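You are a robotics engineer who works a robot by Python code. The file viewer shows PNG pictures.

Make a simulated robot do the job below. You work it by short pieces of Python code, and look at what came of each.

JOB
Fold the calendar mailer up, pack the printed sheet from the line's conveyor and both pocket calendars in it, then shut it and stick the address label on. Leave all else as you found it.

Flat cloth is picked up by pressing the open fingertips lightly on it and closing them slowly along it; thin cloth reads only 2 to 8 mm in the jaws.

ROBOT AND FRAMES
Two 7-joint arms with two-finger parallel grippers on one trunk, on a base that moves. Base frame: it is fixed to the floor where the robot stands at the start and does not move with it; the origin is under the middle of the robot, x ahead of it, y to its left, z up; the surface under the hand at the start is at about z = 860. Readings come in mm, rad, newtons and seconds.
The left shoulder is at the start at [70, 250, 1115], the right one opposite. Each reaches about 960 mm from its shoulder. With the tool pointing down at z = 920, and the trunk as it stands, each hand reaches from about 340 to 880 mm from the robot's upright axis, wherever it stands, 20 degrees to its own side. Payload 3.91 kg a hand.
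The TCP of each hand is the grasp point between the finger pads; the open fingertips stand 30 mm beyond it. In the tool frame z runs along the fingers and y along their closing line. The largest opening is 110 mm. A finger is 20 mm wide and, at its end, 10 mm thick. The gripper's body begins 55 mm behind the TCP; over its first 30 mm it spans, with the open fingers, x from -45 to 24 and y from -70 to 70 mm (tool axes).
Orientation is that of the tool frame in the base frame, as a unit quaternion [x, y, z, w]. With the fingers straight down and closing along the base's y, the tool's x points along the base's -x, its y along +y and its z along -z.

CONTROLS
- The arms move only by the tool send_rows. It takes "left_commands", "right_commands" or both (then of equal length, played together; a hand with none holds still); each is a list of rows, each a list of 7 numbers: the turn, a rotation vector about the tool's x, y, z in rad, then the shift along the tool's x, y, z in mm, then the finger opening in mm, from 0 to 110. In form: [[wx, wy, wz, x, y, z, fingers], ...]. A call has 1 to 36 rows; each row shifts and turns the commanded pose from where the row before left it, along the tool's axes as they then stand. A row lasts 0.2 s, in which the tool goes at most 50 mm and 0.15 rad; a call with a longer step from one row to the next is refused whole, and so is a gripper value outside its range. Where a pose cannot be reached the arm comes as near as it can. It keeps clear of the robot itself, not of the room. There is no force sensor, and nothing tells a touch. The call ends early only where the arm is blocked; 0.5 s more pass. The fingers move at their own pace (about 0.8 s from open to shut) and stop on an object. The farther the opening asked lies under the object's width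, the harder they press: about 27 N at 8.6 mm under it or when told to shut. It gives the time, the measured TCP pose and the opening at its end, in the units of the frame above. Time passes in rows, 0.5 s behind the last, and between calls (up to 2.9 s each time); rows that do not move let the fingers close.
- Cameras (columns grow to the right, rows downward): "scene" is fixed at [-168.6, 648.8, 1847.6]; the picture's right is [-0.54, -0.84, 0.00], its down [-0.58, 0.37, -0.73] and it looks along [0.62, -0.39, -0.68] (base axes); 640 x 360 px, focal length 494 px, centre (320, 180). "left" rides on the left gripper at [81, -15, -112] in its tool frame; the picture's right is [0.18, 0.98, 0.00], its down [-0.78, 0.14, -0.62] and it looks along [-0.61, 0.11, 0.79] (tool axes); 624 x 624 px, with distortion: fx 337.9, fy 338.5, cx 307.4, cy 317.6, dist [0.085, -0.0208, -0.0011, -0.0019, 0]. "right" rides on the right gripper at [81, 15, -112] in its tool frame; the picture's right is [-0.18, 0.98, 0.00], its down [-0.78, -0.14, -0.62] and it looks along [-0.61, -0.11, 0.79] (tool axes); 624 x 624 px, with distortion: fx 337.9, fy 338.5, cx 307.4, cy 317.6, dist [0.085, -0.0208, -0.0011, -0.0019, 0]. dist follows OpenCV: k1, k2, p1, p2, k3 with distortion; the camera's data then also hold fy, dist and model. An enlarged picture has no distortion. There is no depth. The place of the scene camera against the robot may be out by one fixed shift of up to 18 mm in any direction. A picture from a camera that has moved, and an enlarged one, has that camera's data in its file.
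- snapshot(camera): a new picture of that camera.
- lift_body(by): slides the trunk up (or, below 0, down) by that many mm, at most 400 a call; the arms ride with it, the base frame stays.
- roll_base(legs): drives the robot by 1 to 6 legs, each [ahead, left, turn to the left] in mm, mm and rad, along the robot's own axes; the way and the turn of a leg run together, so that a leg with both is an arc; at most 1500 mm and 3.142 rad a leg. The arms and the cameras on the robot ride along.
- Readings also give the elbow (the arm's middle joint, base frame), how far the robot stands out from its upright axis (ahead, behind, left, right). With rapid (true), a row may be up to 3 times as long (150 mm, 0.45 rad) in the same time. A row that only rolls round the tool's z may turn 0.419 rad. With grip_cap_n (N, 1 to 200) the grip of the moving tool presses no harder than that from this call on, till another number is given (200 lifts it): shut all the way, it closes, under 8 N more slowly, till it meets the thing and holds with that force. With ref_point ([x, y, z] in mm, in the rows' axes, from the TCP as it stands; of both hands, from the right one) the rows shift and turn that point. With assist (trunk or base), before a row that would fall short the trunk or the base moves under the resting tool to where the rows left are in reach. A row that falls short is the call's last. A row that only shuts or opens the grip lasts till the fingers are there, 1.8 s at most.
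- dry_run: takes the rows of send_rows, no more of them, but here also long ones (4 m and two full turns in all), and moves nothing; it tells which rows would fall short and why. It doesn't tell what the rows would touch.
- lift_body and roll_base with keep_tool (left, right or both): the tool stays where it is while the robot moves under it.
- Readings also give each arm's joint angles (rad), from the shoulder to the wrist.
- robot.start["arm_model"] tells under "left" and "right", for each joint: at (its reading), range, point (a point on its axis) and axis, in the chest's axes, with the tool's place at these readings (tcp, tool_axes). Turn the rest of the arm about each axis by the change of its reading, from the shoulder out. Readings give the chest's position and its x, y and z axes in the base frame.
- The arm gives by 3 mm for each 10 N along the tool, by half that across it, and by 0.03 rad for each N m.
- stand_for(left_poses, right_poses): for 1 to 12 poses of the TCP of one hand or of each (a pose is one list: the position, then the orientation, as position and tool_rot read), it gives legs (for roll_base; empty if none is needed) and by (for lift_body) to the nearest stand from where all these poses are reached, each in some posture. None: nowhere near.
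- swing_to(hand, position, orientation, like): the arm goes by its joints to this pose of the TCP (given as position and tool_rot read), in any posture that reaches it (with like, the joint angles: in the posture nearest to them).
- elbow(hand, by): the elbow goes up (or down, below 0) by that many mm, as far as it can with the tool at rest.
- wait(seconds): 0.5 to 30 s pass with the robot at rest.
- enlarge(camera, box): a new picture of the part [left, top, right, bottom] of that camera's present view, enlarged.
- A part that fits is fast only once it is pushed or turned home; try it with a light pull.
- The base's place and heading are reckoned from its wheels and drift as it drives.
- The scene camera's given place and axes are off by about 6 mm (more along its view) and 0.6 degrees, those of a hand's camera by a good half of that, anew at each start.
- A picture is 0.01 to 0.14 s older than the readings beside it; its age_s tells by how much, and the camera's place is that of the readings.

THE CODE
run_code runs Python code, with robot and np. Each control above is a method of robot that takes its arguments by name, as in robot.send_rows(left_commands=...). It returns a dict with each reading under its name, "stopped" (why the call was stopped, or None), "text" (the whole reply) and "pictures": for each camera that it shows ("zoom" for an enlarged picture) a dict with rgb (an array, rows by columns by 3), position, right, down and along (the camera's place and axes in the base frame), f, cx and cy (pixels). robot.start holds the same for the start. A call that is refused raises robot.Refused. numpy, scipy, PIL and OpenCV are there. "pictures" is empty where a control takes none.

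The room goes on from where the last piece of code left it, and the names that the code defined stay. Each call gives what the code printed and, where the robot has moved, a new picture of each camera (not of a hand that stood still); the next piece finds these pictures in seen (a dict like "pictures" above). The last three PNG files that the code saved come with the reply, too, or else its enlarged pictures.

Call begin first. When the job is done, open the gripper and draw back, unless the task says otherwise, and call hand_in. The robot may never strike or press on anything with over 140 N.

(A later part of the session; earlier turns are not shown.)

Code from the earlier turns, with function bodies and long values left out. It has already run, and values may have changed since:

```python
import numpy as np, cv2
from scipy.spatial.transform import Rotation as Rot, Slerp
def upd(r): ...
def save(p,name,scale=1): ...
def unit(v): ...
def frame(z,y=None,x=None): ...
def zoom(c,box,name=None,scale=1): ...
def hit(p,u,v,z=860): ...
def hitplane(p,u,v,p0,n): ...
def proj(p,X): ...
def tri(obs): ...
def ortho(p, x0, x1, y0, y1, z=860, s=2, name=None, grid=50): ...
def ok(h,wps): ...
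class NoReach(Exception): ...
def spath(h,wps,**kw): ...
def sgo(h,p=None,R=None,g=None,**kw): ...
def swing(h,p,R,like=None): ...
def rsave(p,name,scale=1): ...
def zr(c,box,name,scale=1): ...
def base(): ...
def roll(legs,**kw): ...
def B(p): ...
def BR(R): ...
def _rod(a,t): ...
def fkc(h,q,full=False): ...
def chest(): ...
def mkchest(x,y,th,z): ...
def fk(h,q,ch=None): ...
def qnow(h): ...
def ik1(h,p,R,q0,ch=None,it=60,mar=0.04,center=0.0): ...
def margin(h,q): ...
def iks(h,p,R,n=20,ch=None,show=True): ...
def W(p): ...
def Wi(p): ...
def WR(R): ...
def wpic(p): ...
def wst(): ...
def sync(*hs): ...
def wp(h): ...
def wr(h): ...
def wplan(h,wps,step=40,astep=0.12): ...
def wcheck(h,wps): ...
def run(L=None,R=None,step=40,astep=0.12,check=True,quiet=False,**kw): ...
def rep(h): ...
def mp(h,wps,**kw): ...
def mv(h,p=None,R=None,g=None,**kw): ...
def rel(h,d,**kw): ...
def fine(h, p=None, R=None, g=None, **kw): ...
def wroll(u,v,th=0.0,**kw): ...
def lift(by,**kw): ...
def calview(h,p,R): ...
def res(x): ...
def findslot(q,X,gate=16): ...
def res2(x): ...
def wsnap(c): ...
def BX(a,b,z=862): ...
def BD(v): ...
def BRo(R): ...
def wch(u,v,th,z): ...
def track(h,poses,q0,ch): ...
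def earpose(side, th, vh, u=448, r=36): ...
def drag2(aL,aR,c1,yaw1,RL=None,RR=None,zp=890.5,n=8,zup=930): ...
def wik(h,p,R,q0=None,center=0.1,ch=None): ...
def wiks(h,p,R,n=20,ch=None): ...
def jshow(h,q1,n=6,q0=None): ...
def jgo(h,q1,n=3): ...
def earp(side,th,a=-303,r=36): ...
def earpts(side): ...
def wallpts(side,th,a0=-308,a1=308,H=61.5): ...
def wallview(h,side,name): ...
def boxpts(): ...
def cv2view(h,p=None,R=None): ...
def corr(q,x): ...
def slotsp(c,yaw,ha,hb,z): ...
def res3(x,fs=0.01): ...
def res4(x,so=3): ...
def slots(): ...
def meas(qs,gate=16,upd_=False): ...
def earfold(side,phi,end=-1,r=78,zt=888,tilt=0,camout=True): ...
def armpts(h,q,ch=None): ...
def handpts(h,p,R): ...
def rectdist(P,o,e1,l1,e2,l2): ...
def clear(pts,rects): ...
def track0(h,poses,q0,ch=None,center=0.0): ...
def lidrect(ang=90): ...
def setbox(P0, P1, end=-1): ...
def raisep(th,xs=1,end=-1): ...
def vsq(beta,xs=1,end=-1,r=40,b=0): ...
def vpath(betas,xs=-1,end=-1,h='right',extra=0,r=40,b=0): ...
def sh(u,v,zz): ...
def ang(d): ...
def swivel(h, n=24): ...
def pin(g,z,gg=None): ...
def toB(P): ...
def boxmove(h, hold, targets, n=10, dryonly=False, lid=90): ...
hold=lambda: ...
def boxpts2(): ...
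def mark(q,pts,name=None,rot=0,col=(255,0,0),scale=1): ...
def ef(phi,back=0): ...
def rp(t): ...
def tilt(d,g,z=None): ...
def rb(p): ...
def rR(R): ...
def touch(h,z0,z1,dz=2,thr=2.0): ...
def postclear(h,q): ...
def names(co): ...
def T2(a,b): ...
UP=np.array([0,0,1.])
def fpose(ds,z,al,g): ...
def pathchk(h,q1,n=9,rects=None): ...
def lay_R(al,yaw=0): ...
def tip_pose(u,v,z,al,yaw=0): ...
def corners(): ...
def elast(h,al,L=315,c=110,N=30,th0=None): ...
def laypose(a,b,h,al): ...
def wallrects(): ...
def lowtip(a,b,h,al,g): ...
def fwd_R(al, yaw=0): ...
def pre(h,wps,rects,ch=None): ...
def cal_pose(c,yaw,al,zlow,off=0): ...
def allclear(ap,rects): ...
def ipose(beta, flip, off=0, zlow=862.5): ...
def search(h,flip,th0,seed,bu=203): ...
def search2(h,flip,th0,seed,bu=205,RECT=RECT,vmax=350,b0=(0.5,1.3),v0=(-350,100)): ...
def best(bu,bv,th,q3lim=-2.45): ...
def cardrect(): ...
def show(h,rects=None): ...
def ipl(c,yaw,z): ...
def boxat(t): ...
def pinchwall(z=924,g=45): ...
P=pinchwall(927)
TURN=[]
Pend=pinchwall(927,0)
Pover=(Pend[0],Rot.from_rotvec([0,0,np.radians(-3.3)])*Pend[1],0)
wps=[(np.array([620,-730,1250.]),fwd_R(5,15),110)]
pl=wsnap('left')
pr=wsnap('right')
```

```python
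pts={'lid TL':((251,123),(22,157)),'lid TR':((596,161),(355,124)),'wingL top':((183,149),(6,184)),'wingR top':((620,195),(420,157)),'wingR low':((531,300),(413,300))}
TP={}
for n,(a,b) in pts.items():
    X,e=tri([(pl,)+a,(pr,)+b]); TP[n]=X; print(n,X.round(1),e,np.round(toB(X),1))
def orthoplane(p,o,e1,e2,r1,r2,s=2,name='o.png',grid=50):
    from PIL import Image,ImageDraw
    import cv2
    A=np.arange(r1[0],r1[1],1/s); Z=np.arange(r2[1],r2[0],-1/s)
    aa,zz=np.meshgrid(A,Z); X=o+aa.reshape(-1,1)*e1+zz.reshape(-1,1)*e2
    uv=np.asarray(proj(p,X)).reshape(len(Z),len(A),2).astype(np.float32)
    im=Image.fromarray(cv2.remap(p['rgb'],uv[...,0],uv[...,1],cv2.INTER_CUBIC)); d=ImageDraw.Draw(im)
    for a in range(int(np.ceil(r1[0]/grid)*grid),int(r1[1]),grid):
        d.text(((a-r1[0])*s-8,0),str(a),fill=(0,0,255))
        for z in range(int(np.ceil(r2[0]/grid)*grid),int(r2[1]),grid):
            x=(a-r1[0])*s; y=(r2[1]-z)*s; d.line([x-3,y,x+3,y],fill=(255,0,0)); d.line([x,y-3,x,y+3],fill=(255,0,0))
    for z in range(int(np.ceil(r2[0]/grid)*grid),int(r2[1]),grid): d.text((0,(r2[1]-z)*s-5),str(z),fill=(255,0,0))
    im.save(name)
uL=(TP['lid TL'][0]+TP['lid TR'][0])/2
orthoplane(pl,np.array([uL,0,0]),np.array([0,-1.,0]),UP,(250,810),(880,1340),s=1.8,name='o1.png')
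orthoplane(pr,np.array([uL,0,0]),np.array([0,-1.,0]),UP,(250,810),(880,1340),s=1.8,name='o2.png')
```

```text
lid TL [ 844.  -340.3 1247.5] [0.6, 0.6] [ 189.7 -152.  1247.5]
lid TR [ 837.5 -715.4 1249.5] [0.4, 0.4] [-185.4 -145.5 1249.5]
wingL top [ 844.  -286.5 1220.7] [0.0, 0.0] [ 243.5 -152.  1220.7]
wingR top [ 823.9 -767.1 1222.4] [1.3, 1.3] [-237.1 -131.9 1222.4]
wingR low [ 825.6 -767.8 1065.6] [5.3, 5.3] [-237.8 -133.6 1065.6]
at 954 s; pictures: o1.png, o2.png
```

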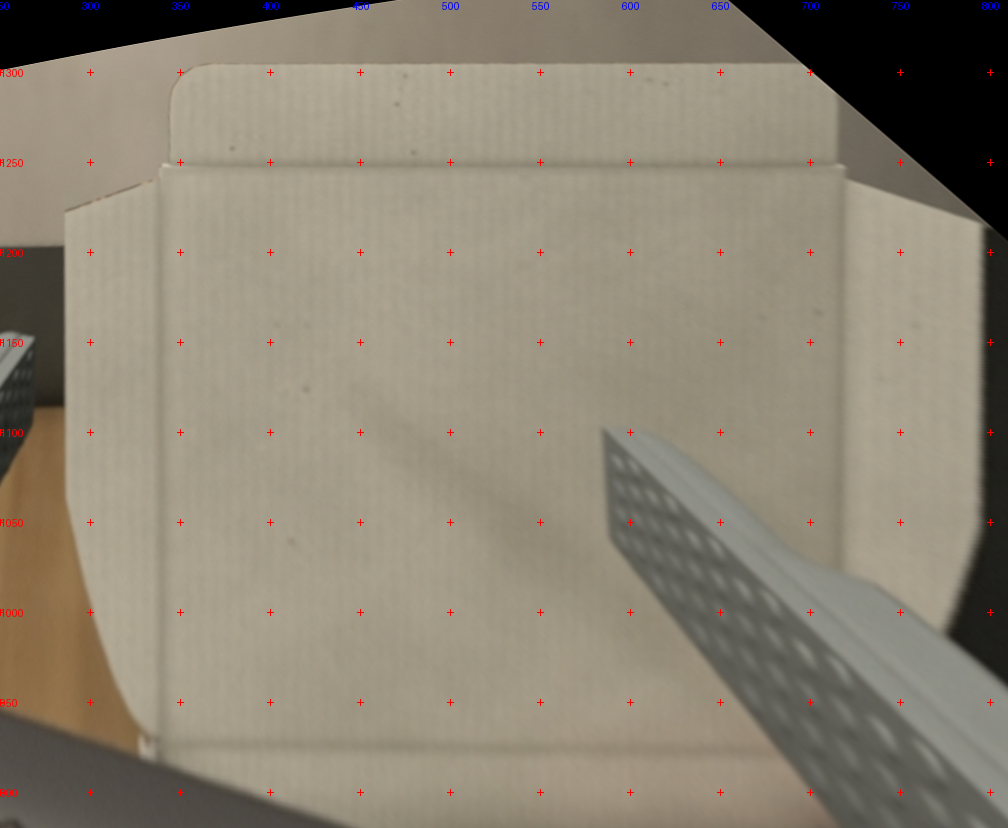

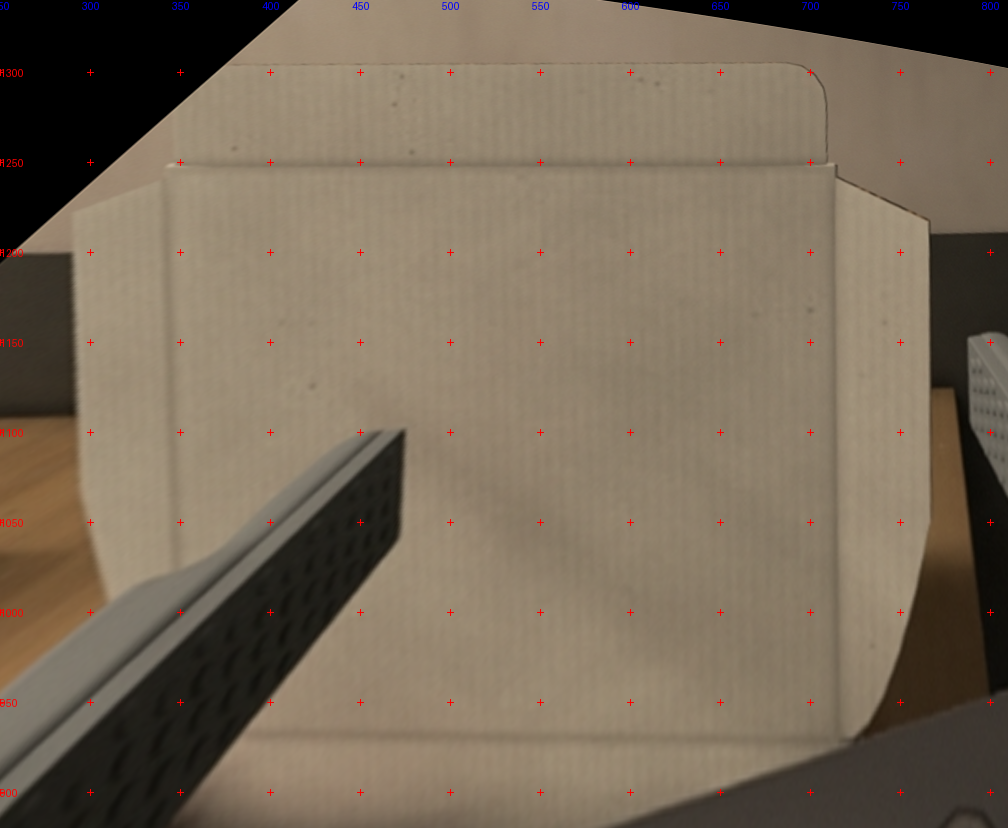

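```python
HL=hit(pl,230,367,z=926); HR=hit(pr,372,367,z=926); print(HL,HR)
print('hinge mid pts',hit(pl,420,357,z=926),hit(pr,200,352,z=926))
LID={}
def setlid(top_l,top_r,hinge_u):
    ea=unit((top_l-top_r)*[1,1,0]); top=(top_l+top_r)/2
    nb=np.array([-ea[1],ea[0],0])
    h=np.array([hinge_u,top[1]+(hinge_u-top[0])*(nb[1]/nb[0]),926.])
    e=unit(top-h); n=np.cross(e,ea); n*=np.sign(n@nb)
    LID.update(h=h,ea=ea,e=e,n=n,L=np.linalg.norm(top-h))
    print('lid yaw',np.degrees(np.arctan2(ea[1],ea[0])).round(1),'lean',np.degrees(np.arcsin(e@nb)).round(1),'L',LID['L'].round(1),h.round(1))
setlid(TP['lid TL'],TP['lid TR'],(HL[0]+HR[0])/2)
def LP(a,l,n=0): return LID['h']+LID['ea']*a+LID['e']*l+LID['n']*n
def lidonly(): return [(LP(-188,0),LID['ea'],376,LID['e'],380)]
def wingpose(s,phi,r=52,l=200,g=0):
    ph=np.radians(phi); d=s*np.cos(ph)*LID['ea']+np.sin(ph)*LID['n']
    return (LP(s*188,l,-1.5)+d*r,frame(-d,x=LID['e']),g)
def cardrect():
    return [(np.array([790.,0,860]),unit(np.array([-0.028,1.,0])),415,unit(np.array([149,4,268.])),307)]
ch=wch(150,-528,0,1330)
for h,s in (('right',-1),('left',1)):
    seq=[wingpose(s,60,200),wingpose(s,10,110)]+[wingpose(s,f) for f in (0,30,60,90,120,140)]
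    for q,e,a in track0(h,[w[:2] for w in seq],qnow(h),ch):
        ap=armpts(h,q,ch); print(h,q.round(2),round(e,1),ap[6][0].round(0),clear(ap,lidonly()),clear(ap,cardrect()))
```

```text
[ 842.102 -330.826  926.   ] [ 840.726 -714.677  926.   ]
hinge mid pts [ 833.175 -648.251  926.   ] [ 840.635 -419.776  926.   ]
lid yaw 89.0 lean 0.1 L 322.5 [ 841.4 -527.9  926. ]
right [-0.25  0.93 -0.09  2.26  0.27 -0.15 -2.56] 0.0 [  184. -1098.  1091.] (253, 'body') (837, 'body')
right [ 0.97  0.96 -1.17  1.3  -0.19  1.09 -1.78] 0.0 [  429. -1097.  1200.] (165, 'body') (880, 'body')
right [ 1.05  0.8  -1.21  1.15 -0.26  1.24 -1.75] 0.1 [  483. -1052.  1192.] (107, 'body') (826, 'body')
right [ 0.81  1.01 -1.07  1.66 -0.14  0.47 -1.86] 0.0 [  398. -1108.  1180.] (107, 'body') (795, 'body')
right [ 0.41  0.86 -0.67  1.98 -0.15 -0.28 -2.08] 0.1 [  347. -1073.  1087.] (106, 'body') (735, 'body')
right [ 0.28  0.44 -0.56  2.06 -0.59 -0.87 -2.16] 0.0 [ 342. -939.  982.] (105, 'body') (667, 'body')
right [ 0.33  0.06 -0.58  1.86 -1.13 -1.26 -2.12] 0.1 [ 370. -792.  957.] (60, 'body') (601, 'body')
right [ 0.43 -0.12 -0.55  1.6  -1.4  -1.5  -2.03] 0.0 [ 406. -719.  978.] (18, 'body') (526, 'fore')
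left [ 1.01  1.41 -1.65  2.22 -1.29 -0.56 -0.67] 0.0 [ 293.  113. 1287.] (253, 'body') (271, 'body')
left [ 1.45  0.93 -1.96  1.22 -2.82 -1.18  1.05] 0.2 [ 477.   29. 1294.] (165, 'body') (82, 'fore')
left [ 1.47  0.75 -2.01  1.07 -2.82 -1.33  1.08] 0.0 [ 528.  -21. 1292.] (107, 'body') (79, 'fore')
left [ 1.37  1.02 -1.84  1.6  -2.54 -0.61  0.75] 0.1 [ 445.   51. 1282.] (107, 'body') (177, 'fore')
left [ 0.24  0.6  -0.32  1.95 -2.33  0.35 -0.12] 0.0 [ 323.  -58. 1012.] (106, 'body') (250, 'body')
left [ 0.1  -0.36  0.14  2.04 -2.82  0.57 -0.64] 8.5 [ 282. -417.  960.] (104, 'body') (303, 'body')
left [ 0.06 -0.36  0.11  1.83 -2.82 -0.01 -0.74] 62.0 [ 269. -418.  958.] (69, 'body') (290, 'body')
left [ 0.32 -0.36 -0.28  1.61 -1.63 -1.17 -2.06] 0.0 [ 359. -425.  983.] (18, 'body') (416, 'body')
at 954 s; pictures: none, as the robot has not moved
```

```python
upd(robot.elbow(hand='left',by=-260)); sync('left'); show('left',lidonly())
mv('left',np.array([600,-230,1250.]),fwd_R(15,-20),110)
wroll(150,-526,0.007); lift(-70); sync('left','right'); wst()
pl=wsnap('left'); pr=wsnap('right')
def wingpose(s,phi,r=52,l=200,g=0,tilt=10):
    ph=np.radians(phi); d=s*np.cos(ph)*LID['ea']+np.sin(ph)*LID['n']; t=np.radians(tilt)
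    z=-d*np.cos(t)-LID['e']*np.sin(t)
    return (LP(s*188,l,-1.5)+d*r,frame(z,x=LID['e']),g)
wps=[wingpose(-1,55,175,g=60),wingpose(-1,15,115,g=60)]
pre('right',wps,lidonly()); mp('right',wps); show('right',lidonly())
pr=wsnap('right')
def wingedge(s,phi,ls=(140,200,290)):
    ph=np.radians(phi); d=s*np.cos(ph)*LID['ea']+np.sin(ph)*LID['n']
    return [LP(s*188,l,-1.5)+d*53 for l in ls]
mark(pr,wingedge(-1,15)+[LP(-188,l) for l in (0,100,200,322)],'m.png')
```

```text
left [ 0.25  0.58 -0.41  2.27  0.   -0.83 -2.52] elb [ 199.  -65. 1084.] (274, 'body') chest 1408
left [ 600.6 -229.4 1251.6] err [0.6 0.6 1.6] aerr [ 0.    -0.001 -0.003] gap 109.8 t 957.8
base W [ 149.05  -529.058] 0.01
chest z 1337.2
left [ 718.04  -225.192 1182.6  ] z [ 0.91  -0.326 -0.257] y [-0.338 -0.941 -0.003] gap 109.8 q [ 0.171  1.033 -0.257  2.274  0.478 -0.677 -2.512]
right [ 741.079 -726.653 1180.2  ] z [ 0.96   0.264 -0.089] y [ 0.265 -0.964 -0.003] gap 110.1 q [ 0.213  0.555 -0.339  2.265  0.058 -0.806 -2.592]
base [ 148.829 -529.092] 0.010121041362364858 chest z 1337.2
   [-0.    1.15 -0.32  2.18  0.57 -0.2  -2.66] 0.0 0.0 elb [  241. -1139.  1167.] (225, 'body') low 1097
   [ 1.34  1.07 -1.71  1.42 -0.01  0.89 -1.88] 0.0 0.0 elb [  426. -1117.  1287.] (166, 'body') low 1111
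right [ 807.8 -825.6 1124.2] err [ 0.3  0.8 -1.7] aerr [ 0.006  0.005 -0.001] gap 60.4 t 964.4
right [ 1.34  1.08 -1.7   1.44 -0.01  0.89 -1.88] elb [  424. -1120.  1286.] (168, 'body') chest 1338
at 964 s; pictures: scene, right, left, m.png
```

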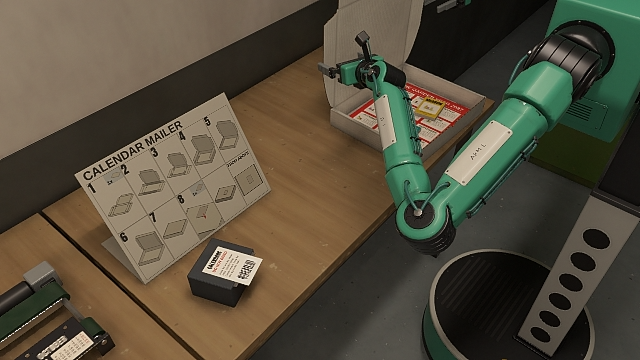

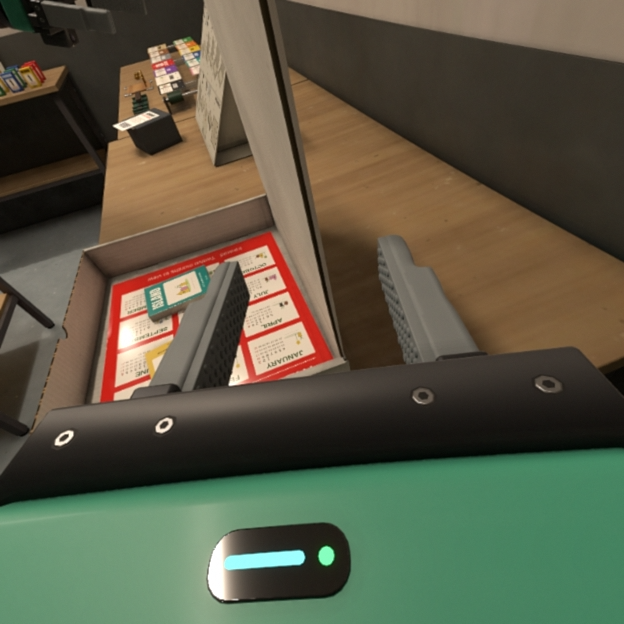

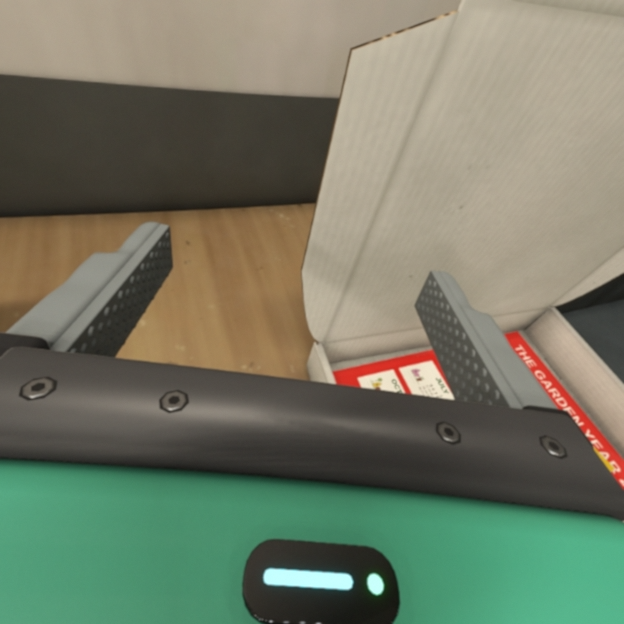

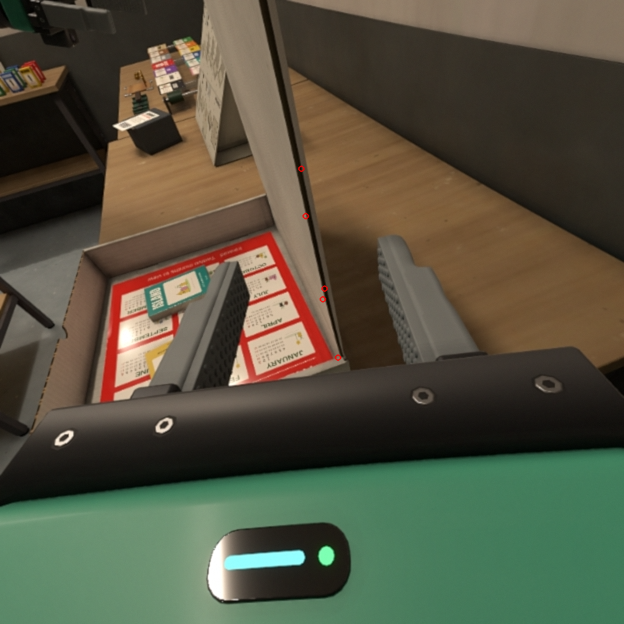

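```python
seq=[wingpose(-1,f) for f in range(15,141,15)]
pre('right',seq,lidonly())
P=wingpose(-1,15,52); mv('right',P[0],P[1],50,step=20); fine('right',P[0],P[1],50)
mv('right',g=14); mv('right',g=0)
mp('right',[wingpose(-1,f) for f in range(20,71,5)],astep=0.06)
show('right',lidonly())
pl=wsnap('left'); save(pl,'l.png')
```

```text
[ 1.34  0.98 -1.7   1.44 -0.01  0.78 -1.86] 0.0 0.0 elb [  457. -1095.  1280.] (104, 'body') low 1111
   [ 1.26  1.07 -1.61  1.67  0.08  0.4  -1.94] 0.0 0.0 elb [  422. -1117.  1271.] (104, 'body') low 1111
   [ 0.97  1.09 -1.3   1.86  0.19 -0.   -2.1 ] 0.0 0.0 elb [  393. -1122.  1228.] (103, 'body') low 1111
   [ 0.63  0.98 -0.91  2.    0.06 -0.4  -2.11] 0.0 0.0 elb [  373. -1098.  1153.] (103, 'body') low 1083
   [ 0.51  0.81 -0.79  2.07 -0.15 -0.78 -2.06] 0.0 0.0 elb [  375. -1056.  1095.] (103, 'body') low 1025
   [ 0.49  0.62 -0.78  2.08 -0.36 -1.11 -2.05] 0.0 0.0 elb [ 391. -998. 1050.] (101, 'body') low 980
   [ 0.51  0.44 -0.8   2.01 -0.57 -1.38 -2.04] 0.2 0.0 elb [ 412. -933. 1022.] (82, 'body') low 952
   [ 0.55  0.27 -0.81  1.88 -0.76 -1.6  -2.02] 0.2 0.0 elb [ 436. -870. 1013.] (57, 'body') low 943
   [ 0.61  0.13 -0.81  1.69 -0.91 -1.79 -1.98] 0.2 0.0 elb [ 460. -813. 1019.] (27, 'body') low 949
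right [ 823.7 -766.5 1124.5] err [-1.2 -0.7 -1.5] aerr [-0.004  0.    -0.   ] gap 50.0 t 966.3
right [ 824.3 -764.8 1126.4] err [-0.6  1.   0.4] aerr [0.004 0.    0.006] gap 50.0 t 967.4
right [ 824.5 -765.3 1126.3] err [-0.4  0.5  0.3] aerr [0.002 0.001 0.004] gap 14.2 t 968.2
right [ 825.7 -764.9 1126.3] err [0.8 1.  0.3] aerr [ 0.001 -0.003  0.004] gap 2.5 t 969.0
right [ 790.5 -733.7 1125.5] err [ 0.4 -0.9 -0.4] aerr [0.002 0.004 0.01 ] gap 2.5 t 973.6
right [ 0.58  0.9  -0.86  2.07 -0.09 -0.65 -2.02] elb [  374. -1080.  1126.] (106, 'body') chest 1335
at 974 s; pictures: scene, right, l.png
```

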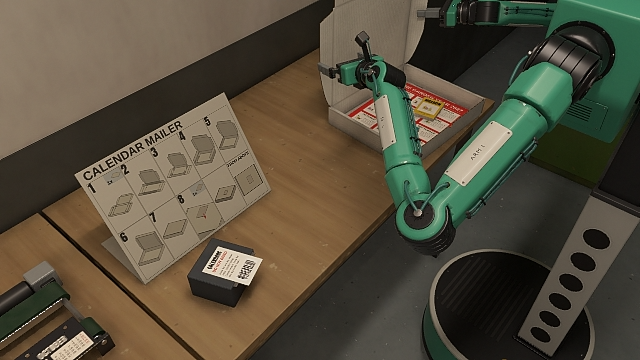

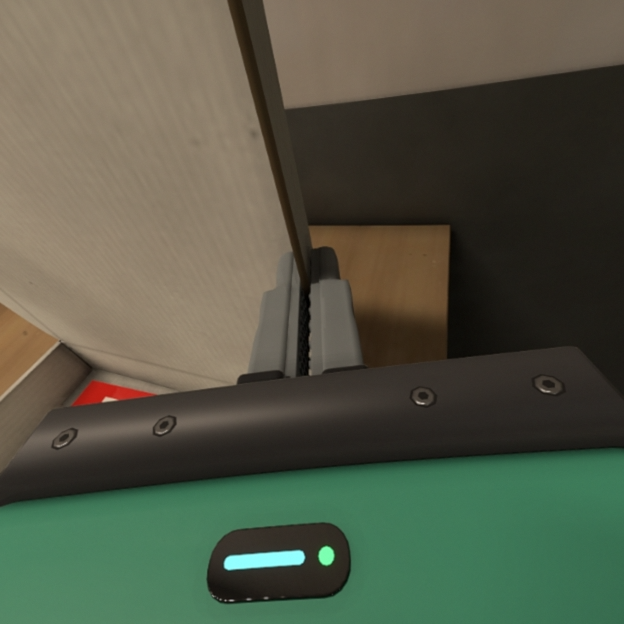

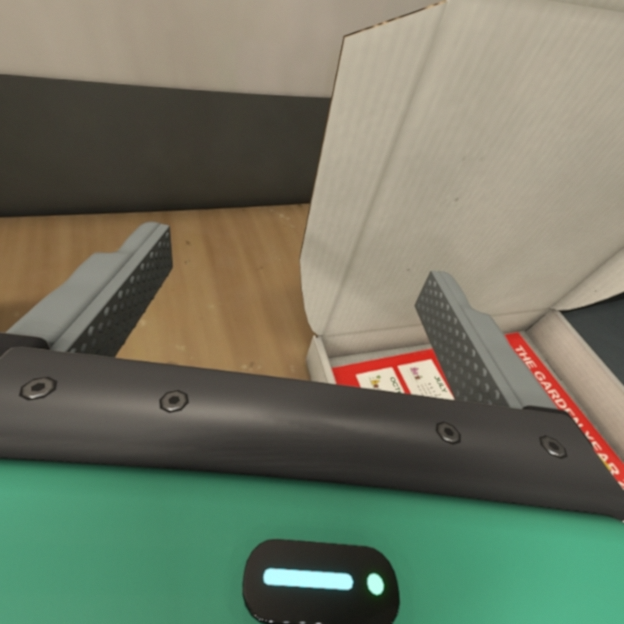

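```python
mp('right',[wingpose(-1,f) for f in list(range(75,126,5))+[128]],astep=0.06)
show('right',lidonly())
pa=wsnap('right'); save(pa,'a.png'); pl=wsnap('left'); save(pl,'l.png')
mp('right',[wingpose(-1,f) for f in range(120,84,-5)],astep=0.07)
mv('right',g=50)
P=wingpose(-1,85,110,g=50); mv('right',P[0],P[1],80,step=20)
```

```text
right [ 800.  -679.6 1126. ] err [1.1 3.6 0.1] aerr [-0.003 -0.     0.011] gap 2.5 t 978.5
right [ 0.62  0.23 -0.86  1.8  -0.8  -1.74 -1.97] elb [ 460. -853. 1026.] (45, 'body') chest 1336
right [ 788.2 -718.1 1126.9] err [0.8 1.4 1. ] aerr [ 0.002 -0.002  0.007] gap 2.5 t 982.1
right [ 788.7 -718.1 1127.2] err [1.3 1.4 1.3] aerr [ 0.001 -0.001  0.005] gap 49.7 t 982.9
right [ 728.3 -723.8 1127.7] err [-1.2 -0.3  1.9] aerr [ 0.001 -0.001  0.005] gap 79.7 t 983.9
at 984 s; pictures: scene, right, a.png, l.png
```

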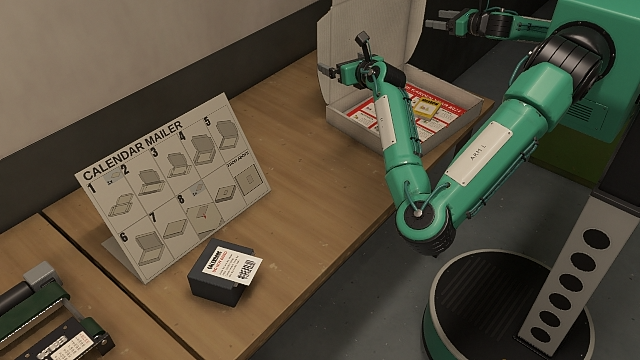

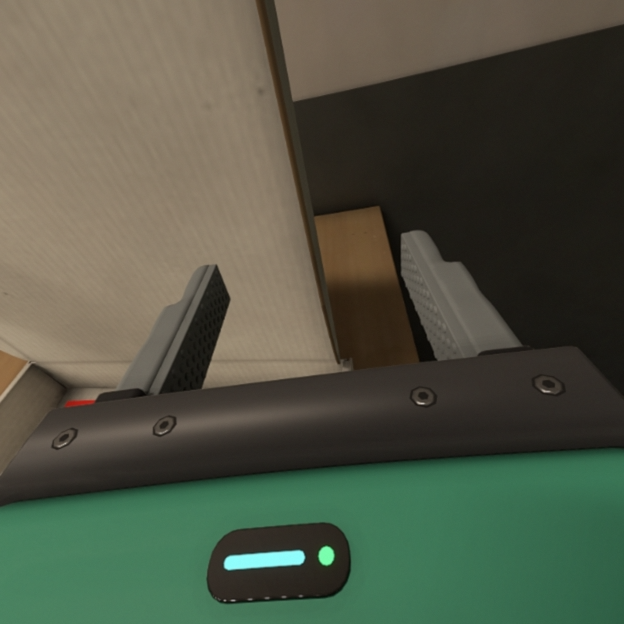

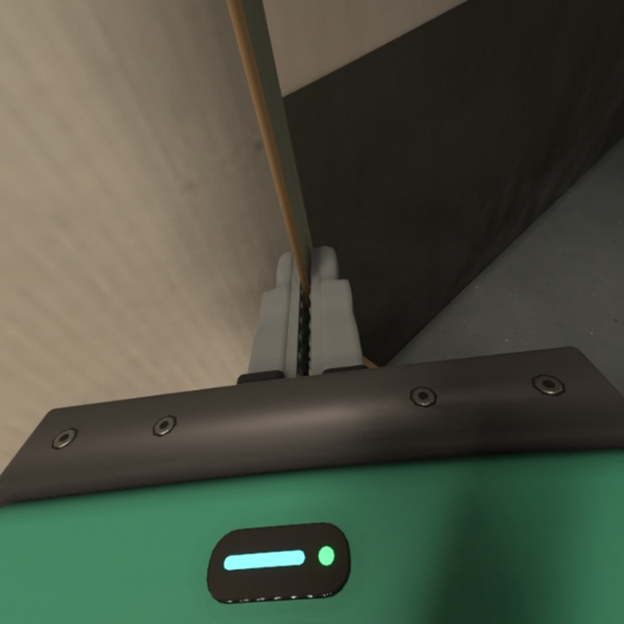

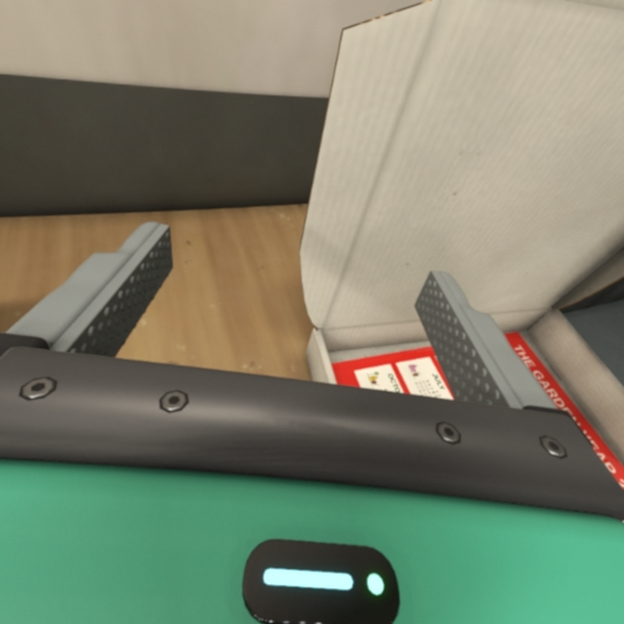

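```python
VL=(np.array([690,-300,1260.]),fwd_R(5,-25),110); VR=(np.array([690,-720,1260.]),fwd_R(5,18),110)
pre('right',[VR],lidonly()); pre('left',[VL],lidonly())
mp('right',[VR]); mp('left',[VL])
pl=wsnap('left'); pr=wsnap('right')
```

```text
[ 0.62  0.96 -0.72  2.45  0.05 -0.99 -2.08] 0.0 0.0 elb [  372. -1098.  1150.] (195, 'body') low 1080
   [ 0.32  0.89 -0.31  2.4   0.42 -0.77 -2.5 ] 0.0 0.0 elb [ 310.   31. 1101.] (209, 'body') low 1031
right [ 690.  -720.1 1259.5] err [ 0.  -0.1 -0.5] aerr [ 0.    -0.001  0.003] gap 109.8 t 985.2
left [ 691.8 -301.2 1256.8] err [ 1.8 -1.2 -3.2] aerr [ 0.     0.001 -0.006] gap 109.8 t 986.8
at 987 s; pictures: scene, right, left
```

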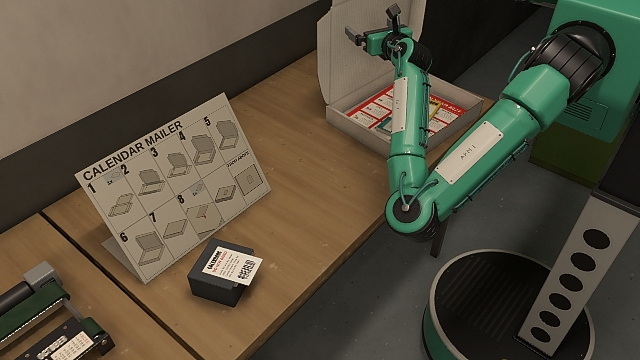

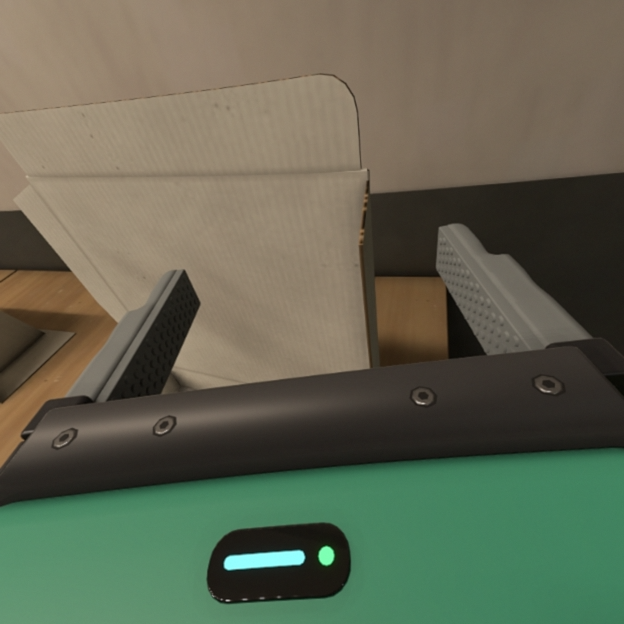

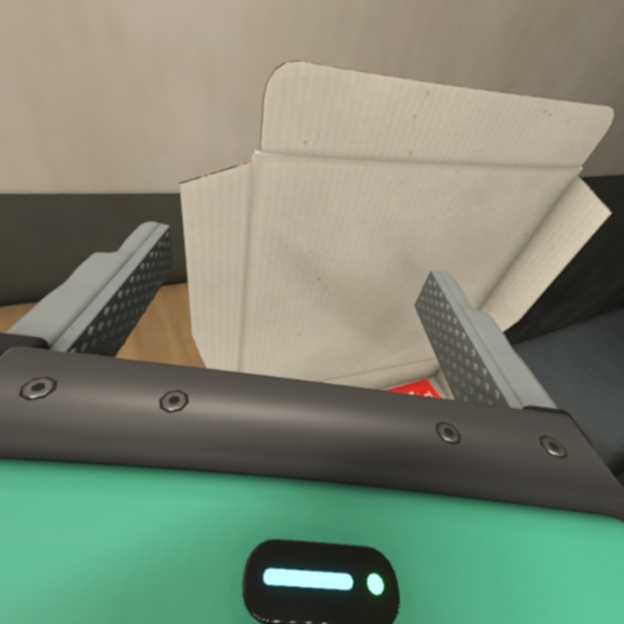

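```python
def lidmeas(pts,hinge_du=None):
    for n,(a,b) in pts.items():
        X,e=tri([(pl,)+a,(pr,)+b]); TP[n]=X; print(n,X.round(1),e)
lidmeas({'lid TL':((254,152),(26,176)),'lid TR':((583,167),(367,169)),'wingL top':((180,185),(13,199)),'wingR top':((611,213),(361,241)),'wingR root':((578,177),(369,181))})
ea=unit((TP['lid TL']-TP['lid TR'])*[1,1,0]); nb=np.array([-ea[1],ea[0],0])
d=TP['wingR top']-TP['wingR root']; print('yaw',np.degrees(np.arctan2(ea[1],ea[0])),'right wing',np.degrees(np.arctan2(d@nb,-d@ea)),np.hypot(d@nb,d@ea))
d=TP['wingR top']-TP['lid TR']; print('right wing',np.degrees(np.arctan2(d@nb,-d@ea)),np.hypot(d@nb,d@ea))
d=TP['wingL top']-TP['lid TL']; print('left wing',np.degrees(np.arctan2(d@nb,d@ea)),np.hypot(d@nb,d@ea))
print('hinge',hit(pl,345,378,z=926),hit(pl,436,359,z=926))
zoom('right',[320,150,420,250],'z.png')
```

```text
lid TL [ 868.3 -340.5 1247.5] [0.2, 0.2]
lid TR [ 841.5 -714.1 1249.5] [0.1, 0.1]
wingL top [ 871.6 -286.7 1220.8] [0.2, 0.2]
wingR top [ 789.3 -718.5 1223.6] [1.3, 1.3]
wingR root [ 840.2 -715.3 1240.4] [1.1, 1.1]
yaw 85.89246219228421 right wing 82.30235534136386 51.06656558810066
right wing 81.10868290723865 52.37484144029958
left wing 0.6062797676526416 53.908304050318016
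hinge [ 846.932 -506.568  926.   ] [ 836.741 -687.3    926.   ]
at 987 s; pictures: z.png
```

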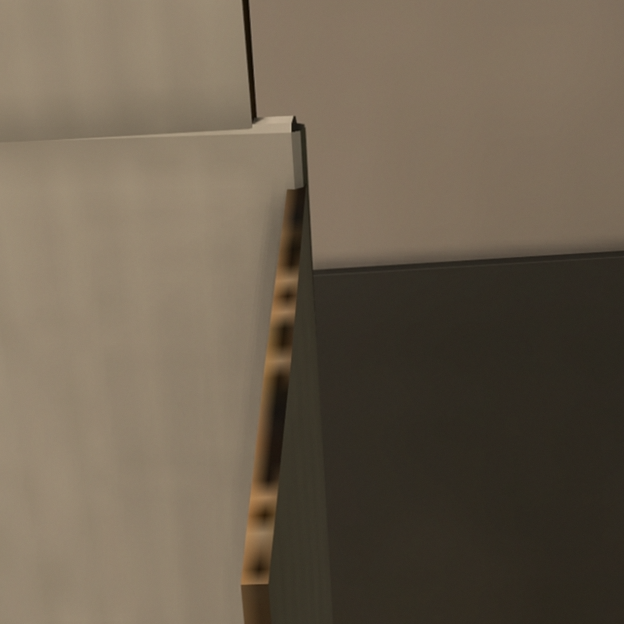

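```python
setlid(TP['lid TL'],TP['lid TR'],849.0)
P=(np.array([700,-690,1060.]),fwd_R(15,-4),110)
pre('right',[P],lidonly()); mv('right',P[0],P[1],110)
pr=wsnap('right'); x=np.ravel(proj(pr,LP(-188,20))); print(x)
zoom('right',[int(x[0]-60),int(x[1]-80),int(x[0]+60),int(x[1]+40)],'z.png')
```

```text
lid yaw 85.9 lean -1.0 L 322.6 [ 849.  -526.9  926. ]
   [ 0.35  0.62 -0.92  2.19 -0.53 -1.29 -1.95] 0.0 0.0 elb [ 348. -996. 1026.] (189, 'body') low 956
right [ 699.4 -688.5 1060.6] err [-0.6  1.5  0.6] aerr [ 0.003 -0.005  0.006] gap 109.8 t 988.6
[344.216 262.62 ]
at 989 s; pictures: scene, right, z.png
```

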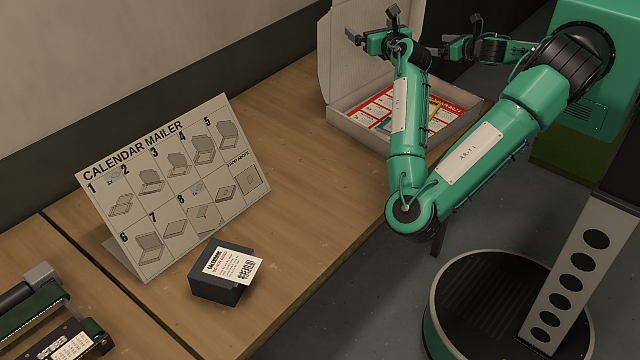

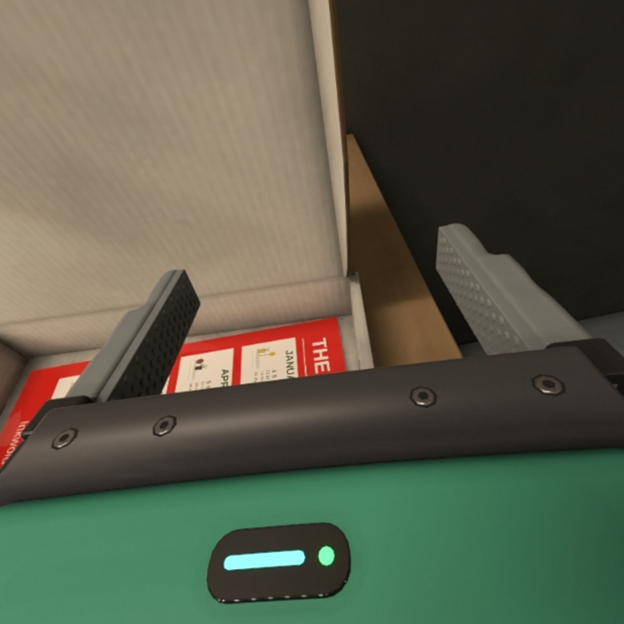

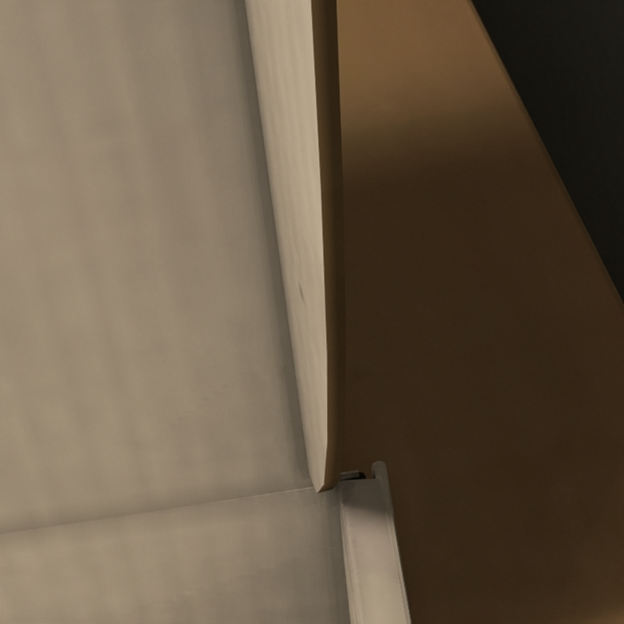

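```python
mv('right',np.array([680,-800,1180.]),fwd_R(10,30),110)
wps=[wingpose(1,50,170,g=60),wingpose(1,22,135,g=60),wingpose(1,2,105,g=60)]
pre('left',wps+[wingpose(1,f) for f in range(0,136,15)],lidonly()+cardrect())
```

```text
right [ 680.5 -800.4 1179.3] err [ 0.5 -0.4 -0.7] aerr [0.    0.001 0.004] gap 109.8 t 990.1
   [ 1.17  1.31 -1.58  1.93  0.62  0.19 -2.46] 0.2 0.0 elb [ 323.  103. 1290.] (202, 'body') low 1116
   [ 1.55  0.99 -2.02  1.32  0.22  0.94 -1.99] 0.2 0.001 elb [ 446.   47. 1323.] (113, 'body') low 1113
   [ 1.48  0.67 -2.02  0.79  0.17  1.48 -1.95] 0.2 0.0 elb [ 536.  -44. 1299.] (37, 'fore') low 1111
   [ 1.49  0.62 -2.02  0.86  0.17  1.4  -1.94] 0.0 0.0 elb [ 546.  -58. 1302.] (74, 'fore') low 1111
   [ 1.53  0.8  -2.    1.2   0.22  0.99 -1.97] 0.0 0.0 elb [ 503.   -3. 1316.] (104, 'body') low 1112
   [ 1.51  0.93 -1.94  1.47  0.32  0.6  -2.05] 0.0 0.0 elb [ 465.   32. 1314.] (104, 'body') low 1113
   [ 1.32  1.02 -1.69  1.69  0.49  0.2  -2.26] 0.1 0.0 elb [ 431.   52. 1279.] (103, 'body') low 1114
   [ 0.78  0.95 -1.01  1.86  0.42 -0.26 -2.4 ] 0.0 0.0 elb [ 392.   38. 1170.] (103, 'body') low 1100
   [ 0.54  0.76 -0.71  1.96  0.09 -0.63 -2.31] 0.0 0.0 elb [ 378.  -13. 1087.] (103, 'body') low 1017
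   [ 0.47  0.55 -0.64  1.99 -0.2  -0.94 -2.25] 0.0 0.0 elb [ 383.  -78. 1035.] (101, 'body') low 965
   [ 0.46  0.36 -0.65  1.95 -0.48 -1.19 -2.2 ] 0.2 0.0 elb [ 397. -147. 1006.] (82, 'body') low 936
   [ 0.5   0.2  -0.66  1.84 -0.73 -1.4  -2.15] 0.2 0.0 elb [ 417. -211.  998.] (57, 'body') low 928
   [ 0.56  0.05 -0.67  1.66 -0.94 -1.58 -2.07] 0.2 0.0 elb [ 441. -268. 1006.] (27, 'body') low 936
at 990 s; pictures: scene, right
```

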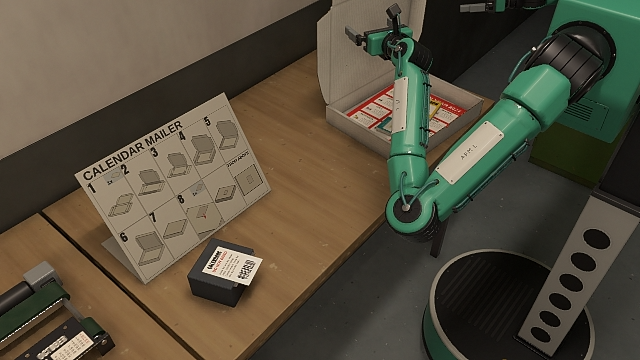

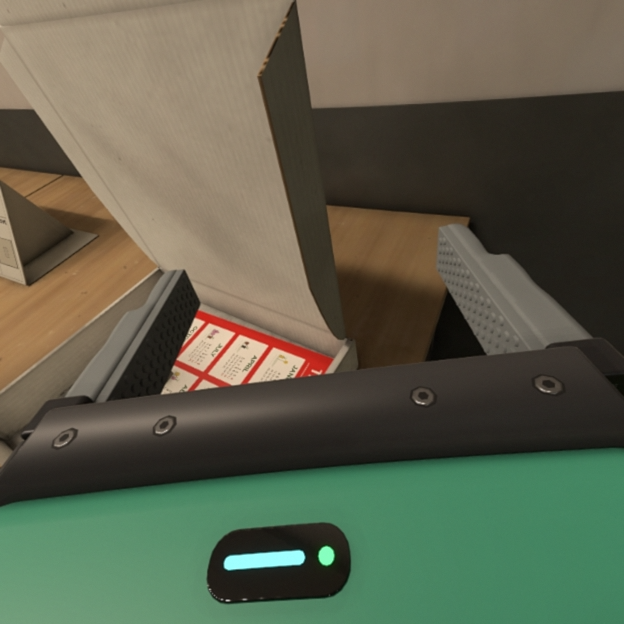

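```python
wps=[wingpose(1,52,165,g=80),wingpose(1,24,112,g=80)]
pre('left',wps+[wingpose(1,18,60),wingpose(1,8,52)],lidonly()+cardrect())
mp('left',wps); show('left',lidonly()+cardrect())
pl=wsnap('left'); mark(pl,wingedge(1,0.6)+[LP(188,l) for l in (0,100,200,322)],'m.png')
```

```text
[ 1.05  1.3  -1.45  1.96  0.8   0.12 -2.64] 0.0 0.0 elb [ 321.  102. 1277.] (209, 'body') low 1116
   [ 1.6   0.96 -2.1   1.38  0.32  0.86 -2.05] 0.0 0.0 elb [ 454.   41. 1334.] (130, 'fore') low 1113
   [ 1.58  0.82 -2.09  1.26  0.31  0.94 -2.02] 0.0 0.0 elb [ 496.    5. 1329.] (112, 'body') low 1112
   [ 1.55  0.71 -2.1   1.06  0.27  1.19 -1.99] 0.0 0.0 elb [ 527.  -30. 1322.] (91, 'fore') low 1111
left [ 828.3 -235.3 1125. ] err [-1.2 -0.9 -1.8] aerr [0.002 0.002 0.002] gap 80.0 t 992.8
left [ 1.5   1.   -1.94  1.4   0.19  0.83 -1.98] elb [ 442.   53. 1320.] (136, 'body') chest 1342
at 993 s; pictures: scene, left, m.png
```

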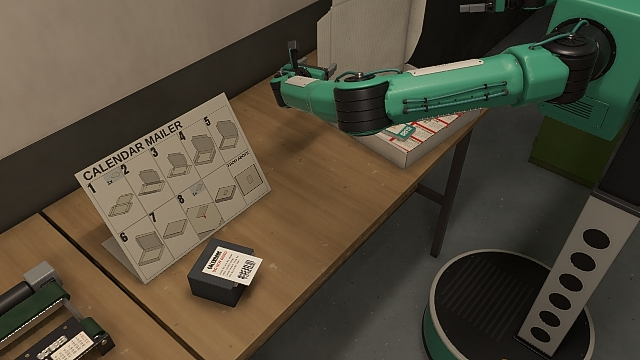

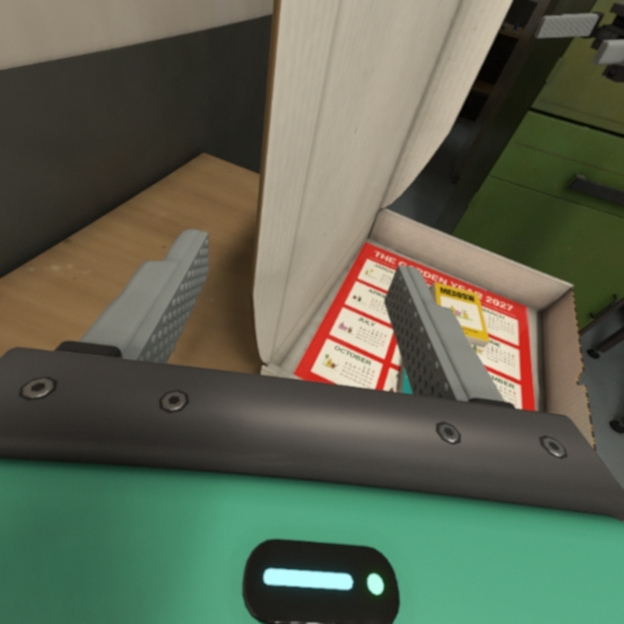

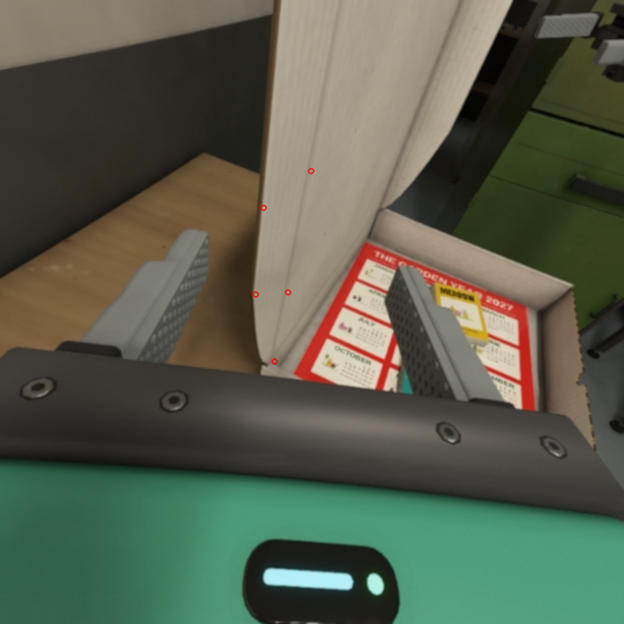

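```python
mp('left',[wingpose(1,18,62,g=70),wingpose(1,7,52,g=44)],step=15)
P=wingpose(1,7,52); fine('left',P[0],P[1],40)
mv('left',g=16); mv('left',g=0)
mp('left',[wingpose(1,f) for f in range(10,71,5)],astep=0.06); show('left',lidonly())
mp('left',[wingpose(1,f) for f in list(range(75,126,5))+[131]],astep=0.06); show('left',lidonly())
pa=wsnap('left'); save(pa,'a.png'); pr=wsnap('right'); save(pr,'r.png')
mp('left',[wingpose(1,f) for f in range(125,84,-5)],astep=0.07)
mv('left',g=50)
P=wingpose(1,85,115,g=50); mv('left',P[0],P[1],80,step=20)
mp('right',[VR]); mp('left',[VL])
pl=wsnap('left'); pr=wsnap('right')
```

```text
left [ 866.  -289.4 1124.7] err [ 1.  -1.6 -1.4] aerr [ 0.003  0.006 -0.006] gap 44.2 t 994.6
left [ 864.4 -286.4 1125.8] err [-0.5  1.5 -0.3] aerr [-0.003 -0.008 -0.001] gap 40.0 t 996.2
left [ 864.7 -286.5 1126. ] err [-0.3  1.4 -0.1] aerr [-0.001 -0.008  0.002] gap 16.1 t 996.8
left [ 864.8 -286.7 1126. ] err [-0.1  1.1 -0.1] aerr [-0.002 -0.009 -0.   ] gap 2.6 t 997.5
left [ 819.7 -316.5 1127.1] err [-0.4  2.   0.3] aerr [-0.003 -0.004 -0.001] gap 2.6 t 1003.0
left [ 0.6   0.85 -0.81  1.95  0.14 -0.51 -2.26] elb [ 381.   13. 1118.] (108, 'body') chest 1340
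left [ 825.4 -372.2 1127.8] err [-0.6 -1.3  1.1] aerr [ 0.    -0.01  -0.009] gap 2.6 t 1008.2
left [ 0.58  0.15 -0.75  1.73 -0.84 -1.59 -2.03] elb [ 444. -229. 1016.] (41, 'body') chest 1341
left [ 814.7 -331.  1127.4] err [-1.5  0.6  0.5] aerr [-0.    -0.002 -0.004] gap 2.6 t 1013.0
left [ 814.9 -331.  1127. ] err [-1.3  0.5  0.1] aerr [-0.001 -0.005 -0.003] gap 50.5 t 1014.0
left [ 753.9 -322.3 1127.8] err [-0.2 -0.7 -0.2] aerr [-0.007 -0.006 -0.003] gap 80.5 t 1015.4
right [ 690.5 -720.  1258.3] err [ 0.5 -0.  -1.7] aerr [0.    0.003 0.006] gap 109.8 t 1016.6
left [ 687.1 -298.4 1258.8] err [-2.9  1.6 -1.2] aerr [0.001 0.    0.003] gap 110.1 t 1018.2
at 1018 s; pictures: scene, right, left, a.png, r.png
```

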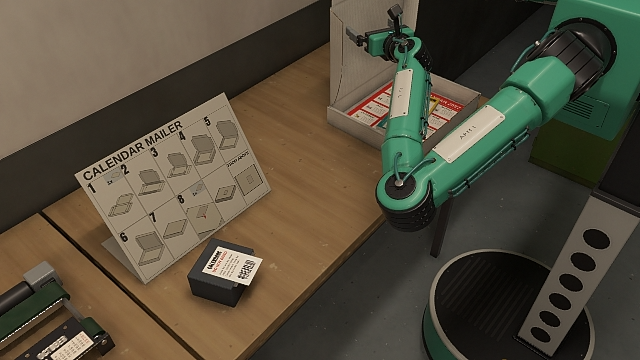

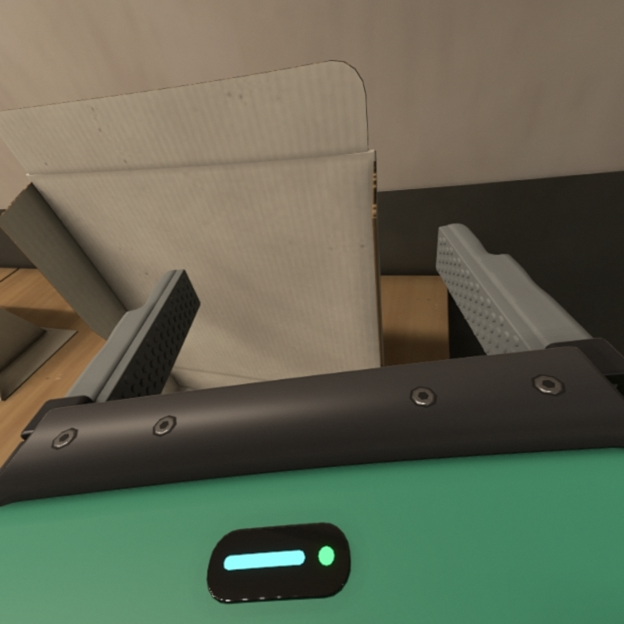

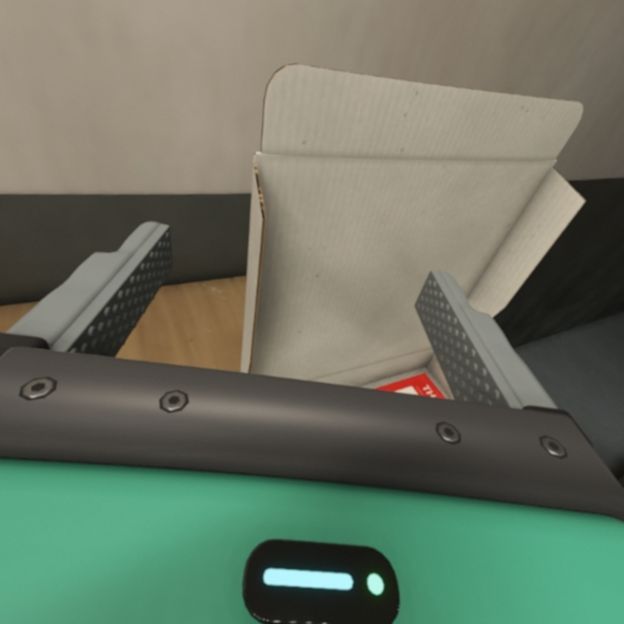

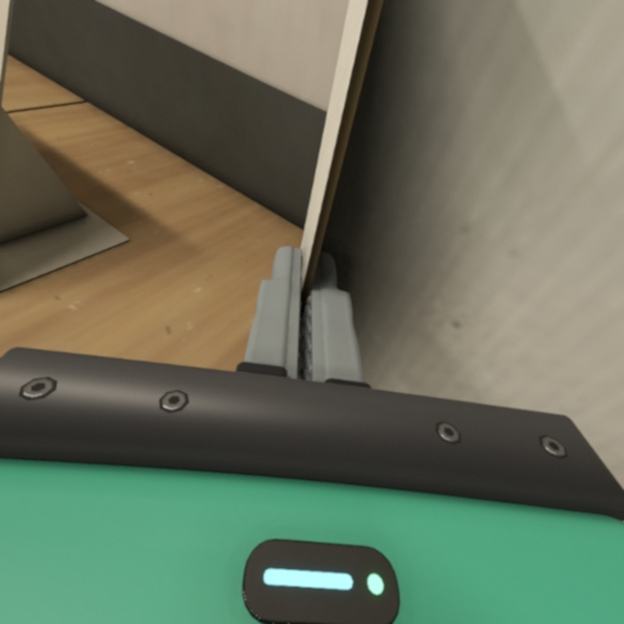

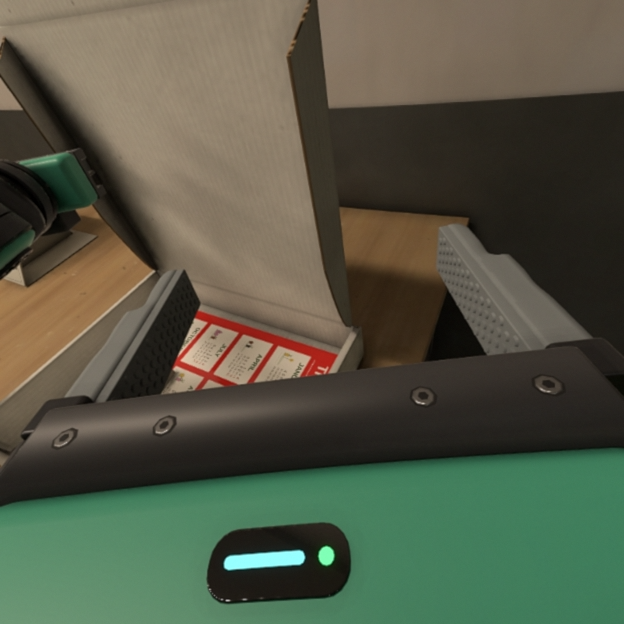

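```python
lidmeas({'lid TL':((255,153),(29,174)),'lid TR':((556,160),(374,150)),'wingL top':((262,217),(-1,217)),'wingR top':((585,201),(375,218))})
def wings():
    ea=unit((TP['lid TL']-TP['lid TR'])*[1,1,0]); nb=np.array([-ea[1],ea[0],0]); print('yaw',np.degrees(np.arctan2(ea[1],ea[0])).round(1))
    d=TP['wingR top']-TP['lid TR']; print('right wing',np.degrees(np.arctan2(d@nb,-d@ea)).round(1),np.hypot(d@nb,d@ea).round(1))
    d=TP['wingL top']-TP['lid TL']; print('left wing',np.degrees(np.arctan2(d@nb,d@ea)).round(1),np.hypot(d@nb,d@ea).round(1))
wings()
print('hinge',hit(pl,320,380,z=926),hit(pl,428,348,z=926))
z=zoom('left',[210,135,310,235],'z.png')
```

```text
lid TL [ 871.3 -339.7 1247.9] [0.7, 0.7]
lid TR [ 872.8 -713.4 1249.6] [0.0, 0.0]
wingL top [ 821.  -330.6 1223.6] [0.1, 0.1]
wingR top [ 819.7 -722.5 1224. ] [0.4, 0.4]
yaw 90.2
right wing 80.5 53.9
left wing 79.4 51.1
hinge [ 855.815 -465.13   926.   ] [ 864.489 -691.832  926.   ]
at 1019 s; pictures: z.png
```

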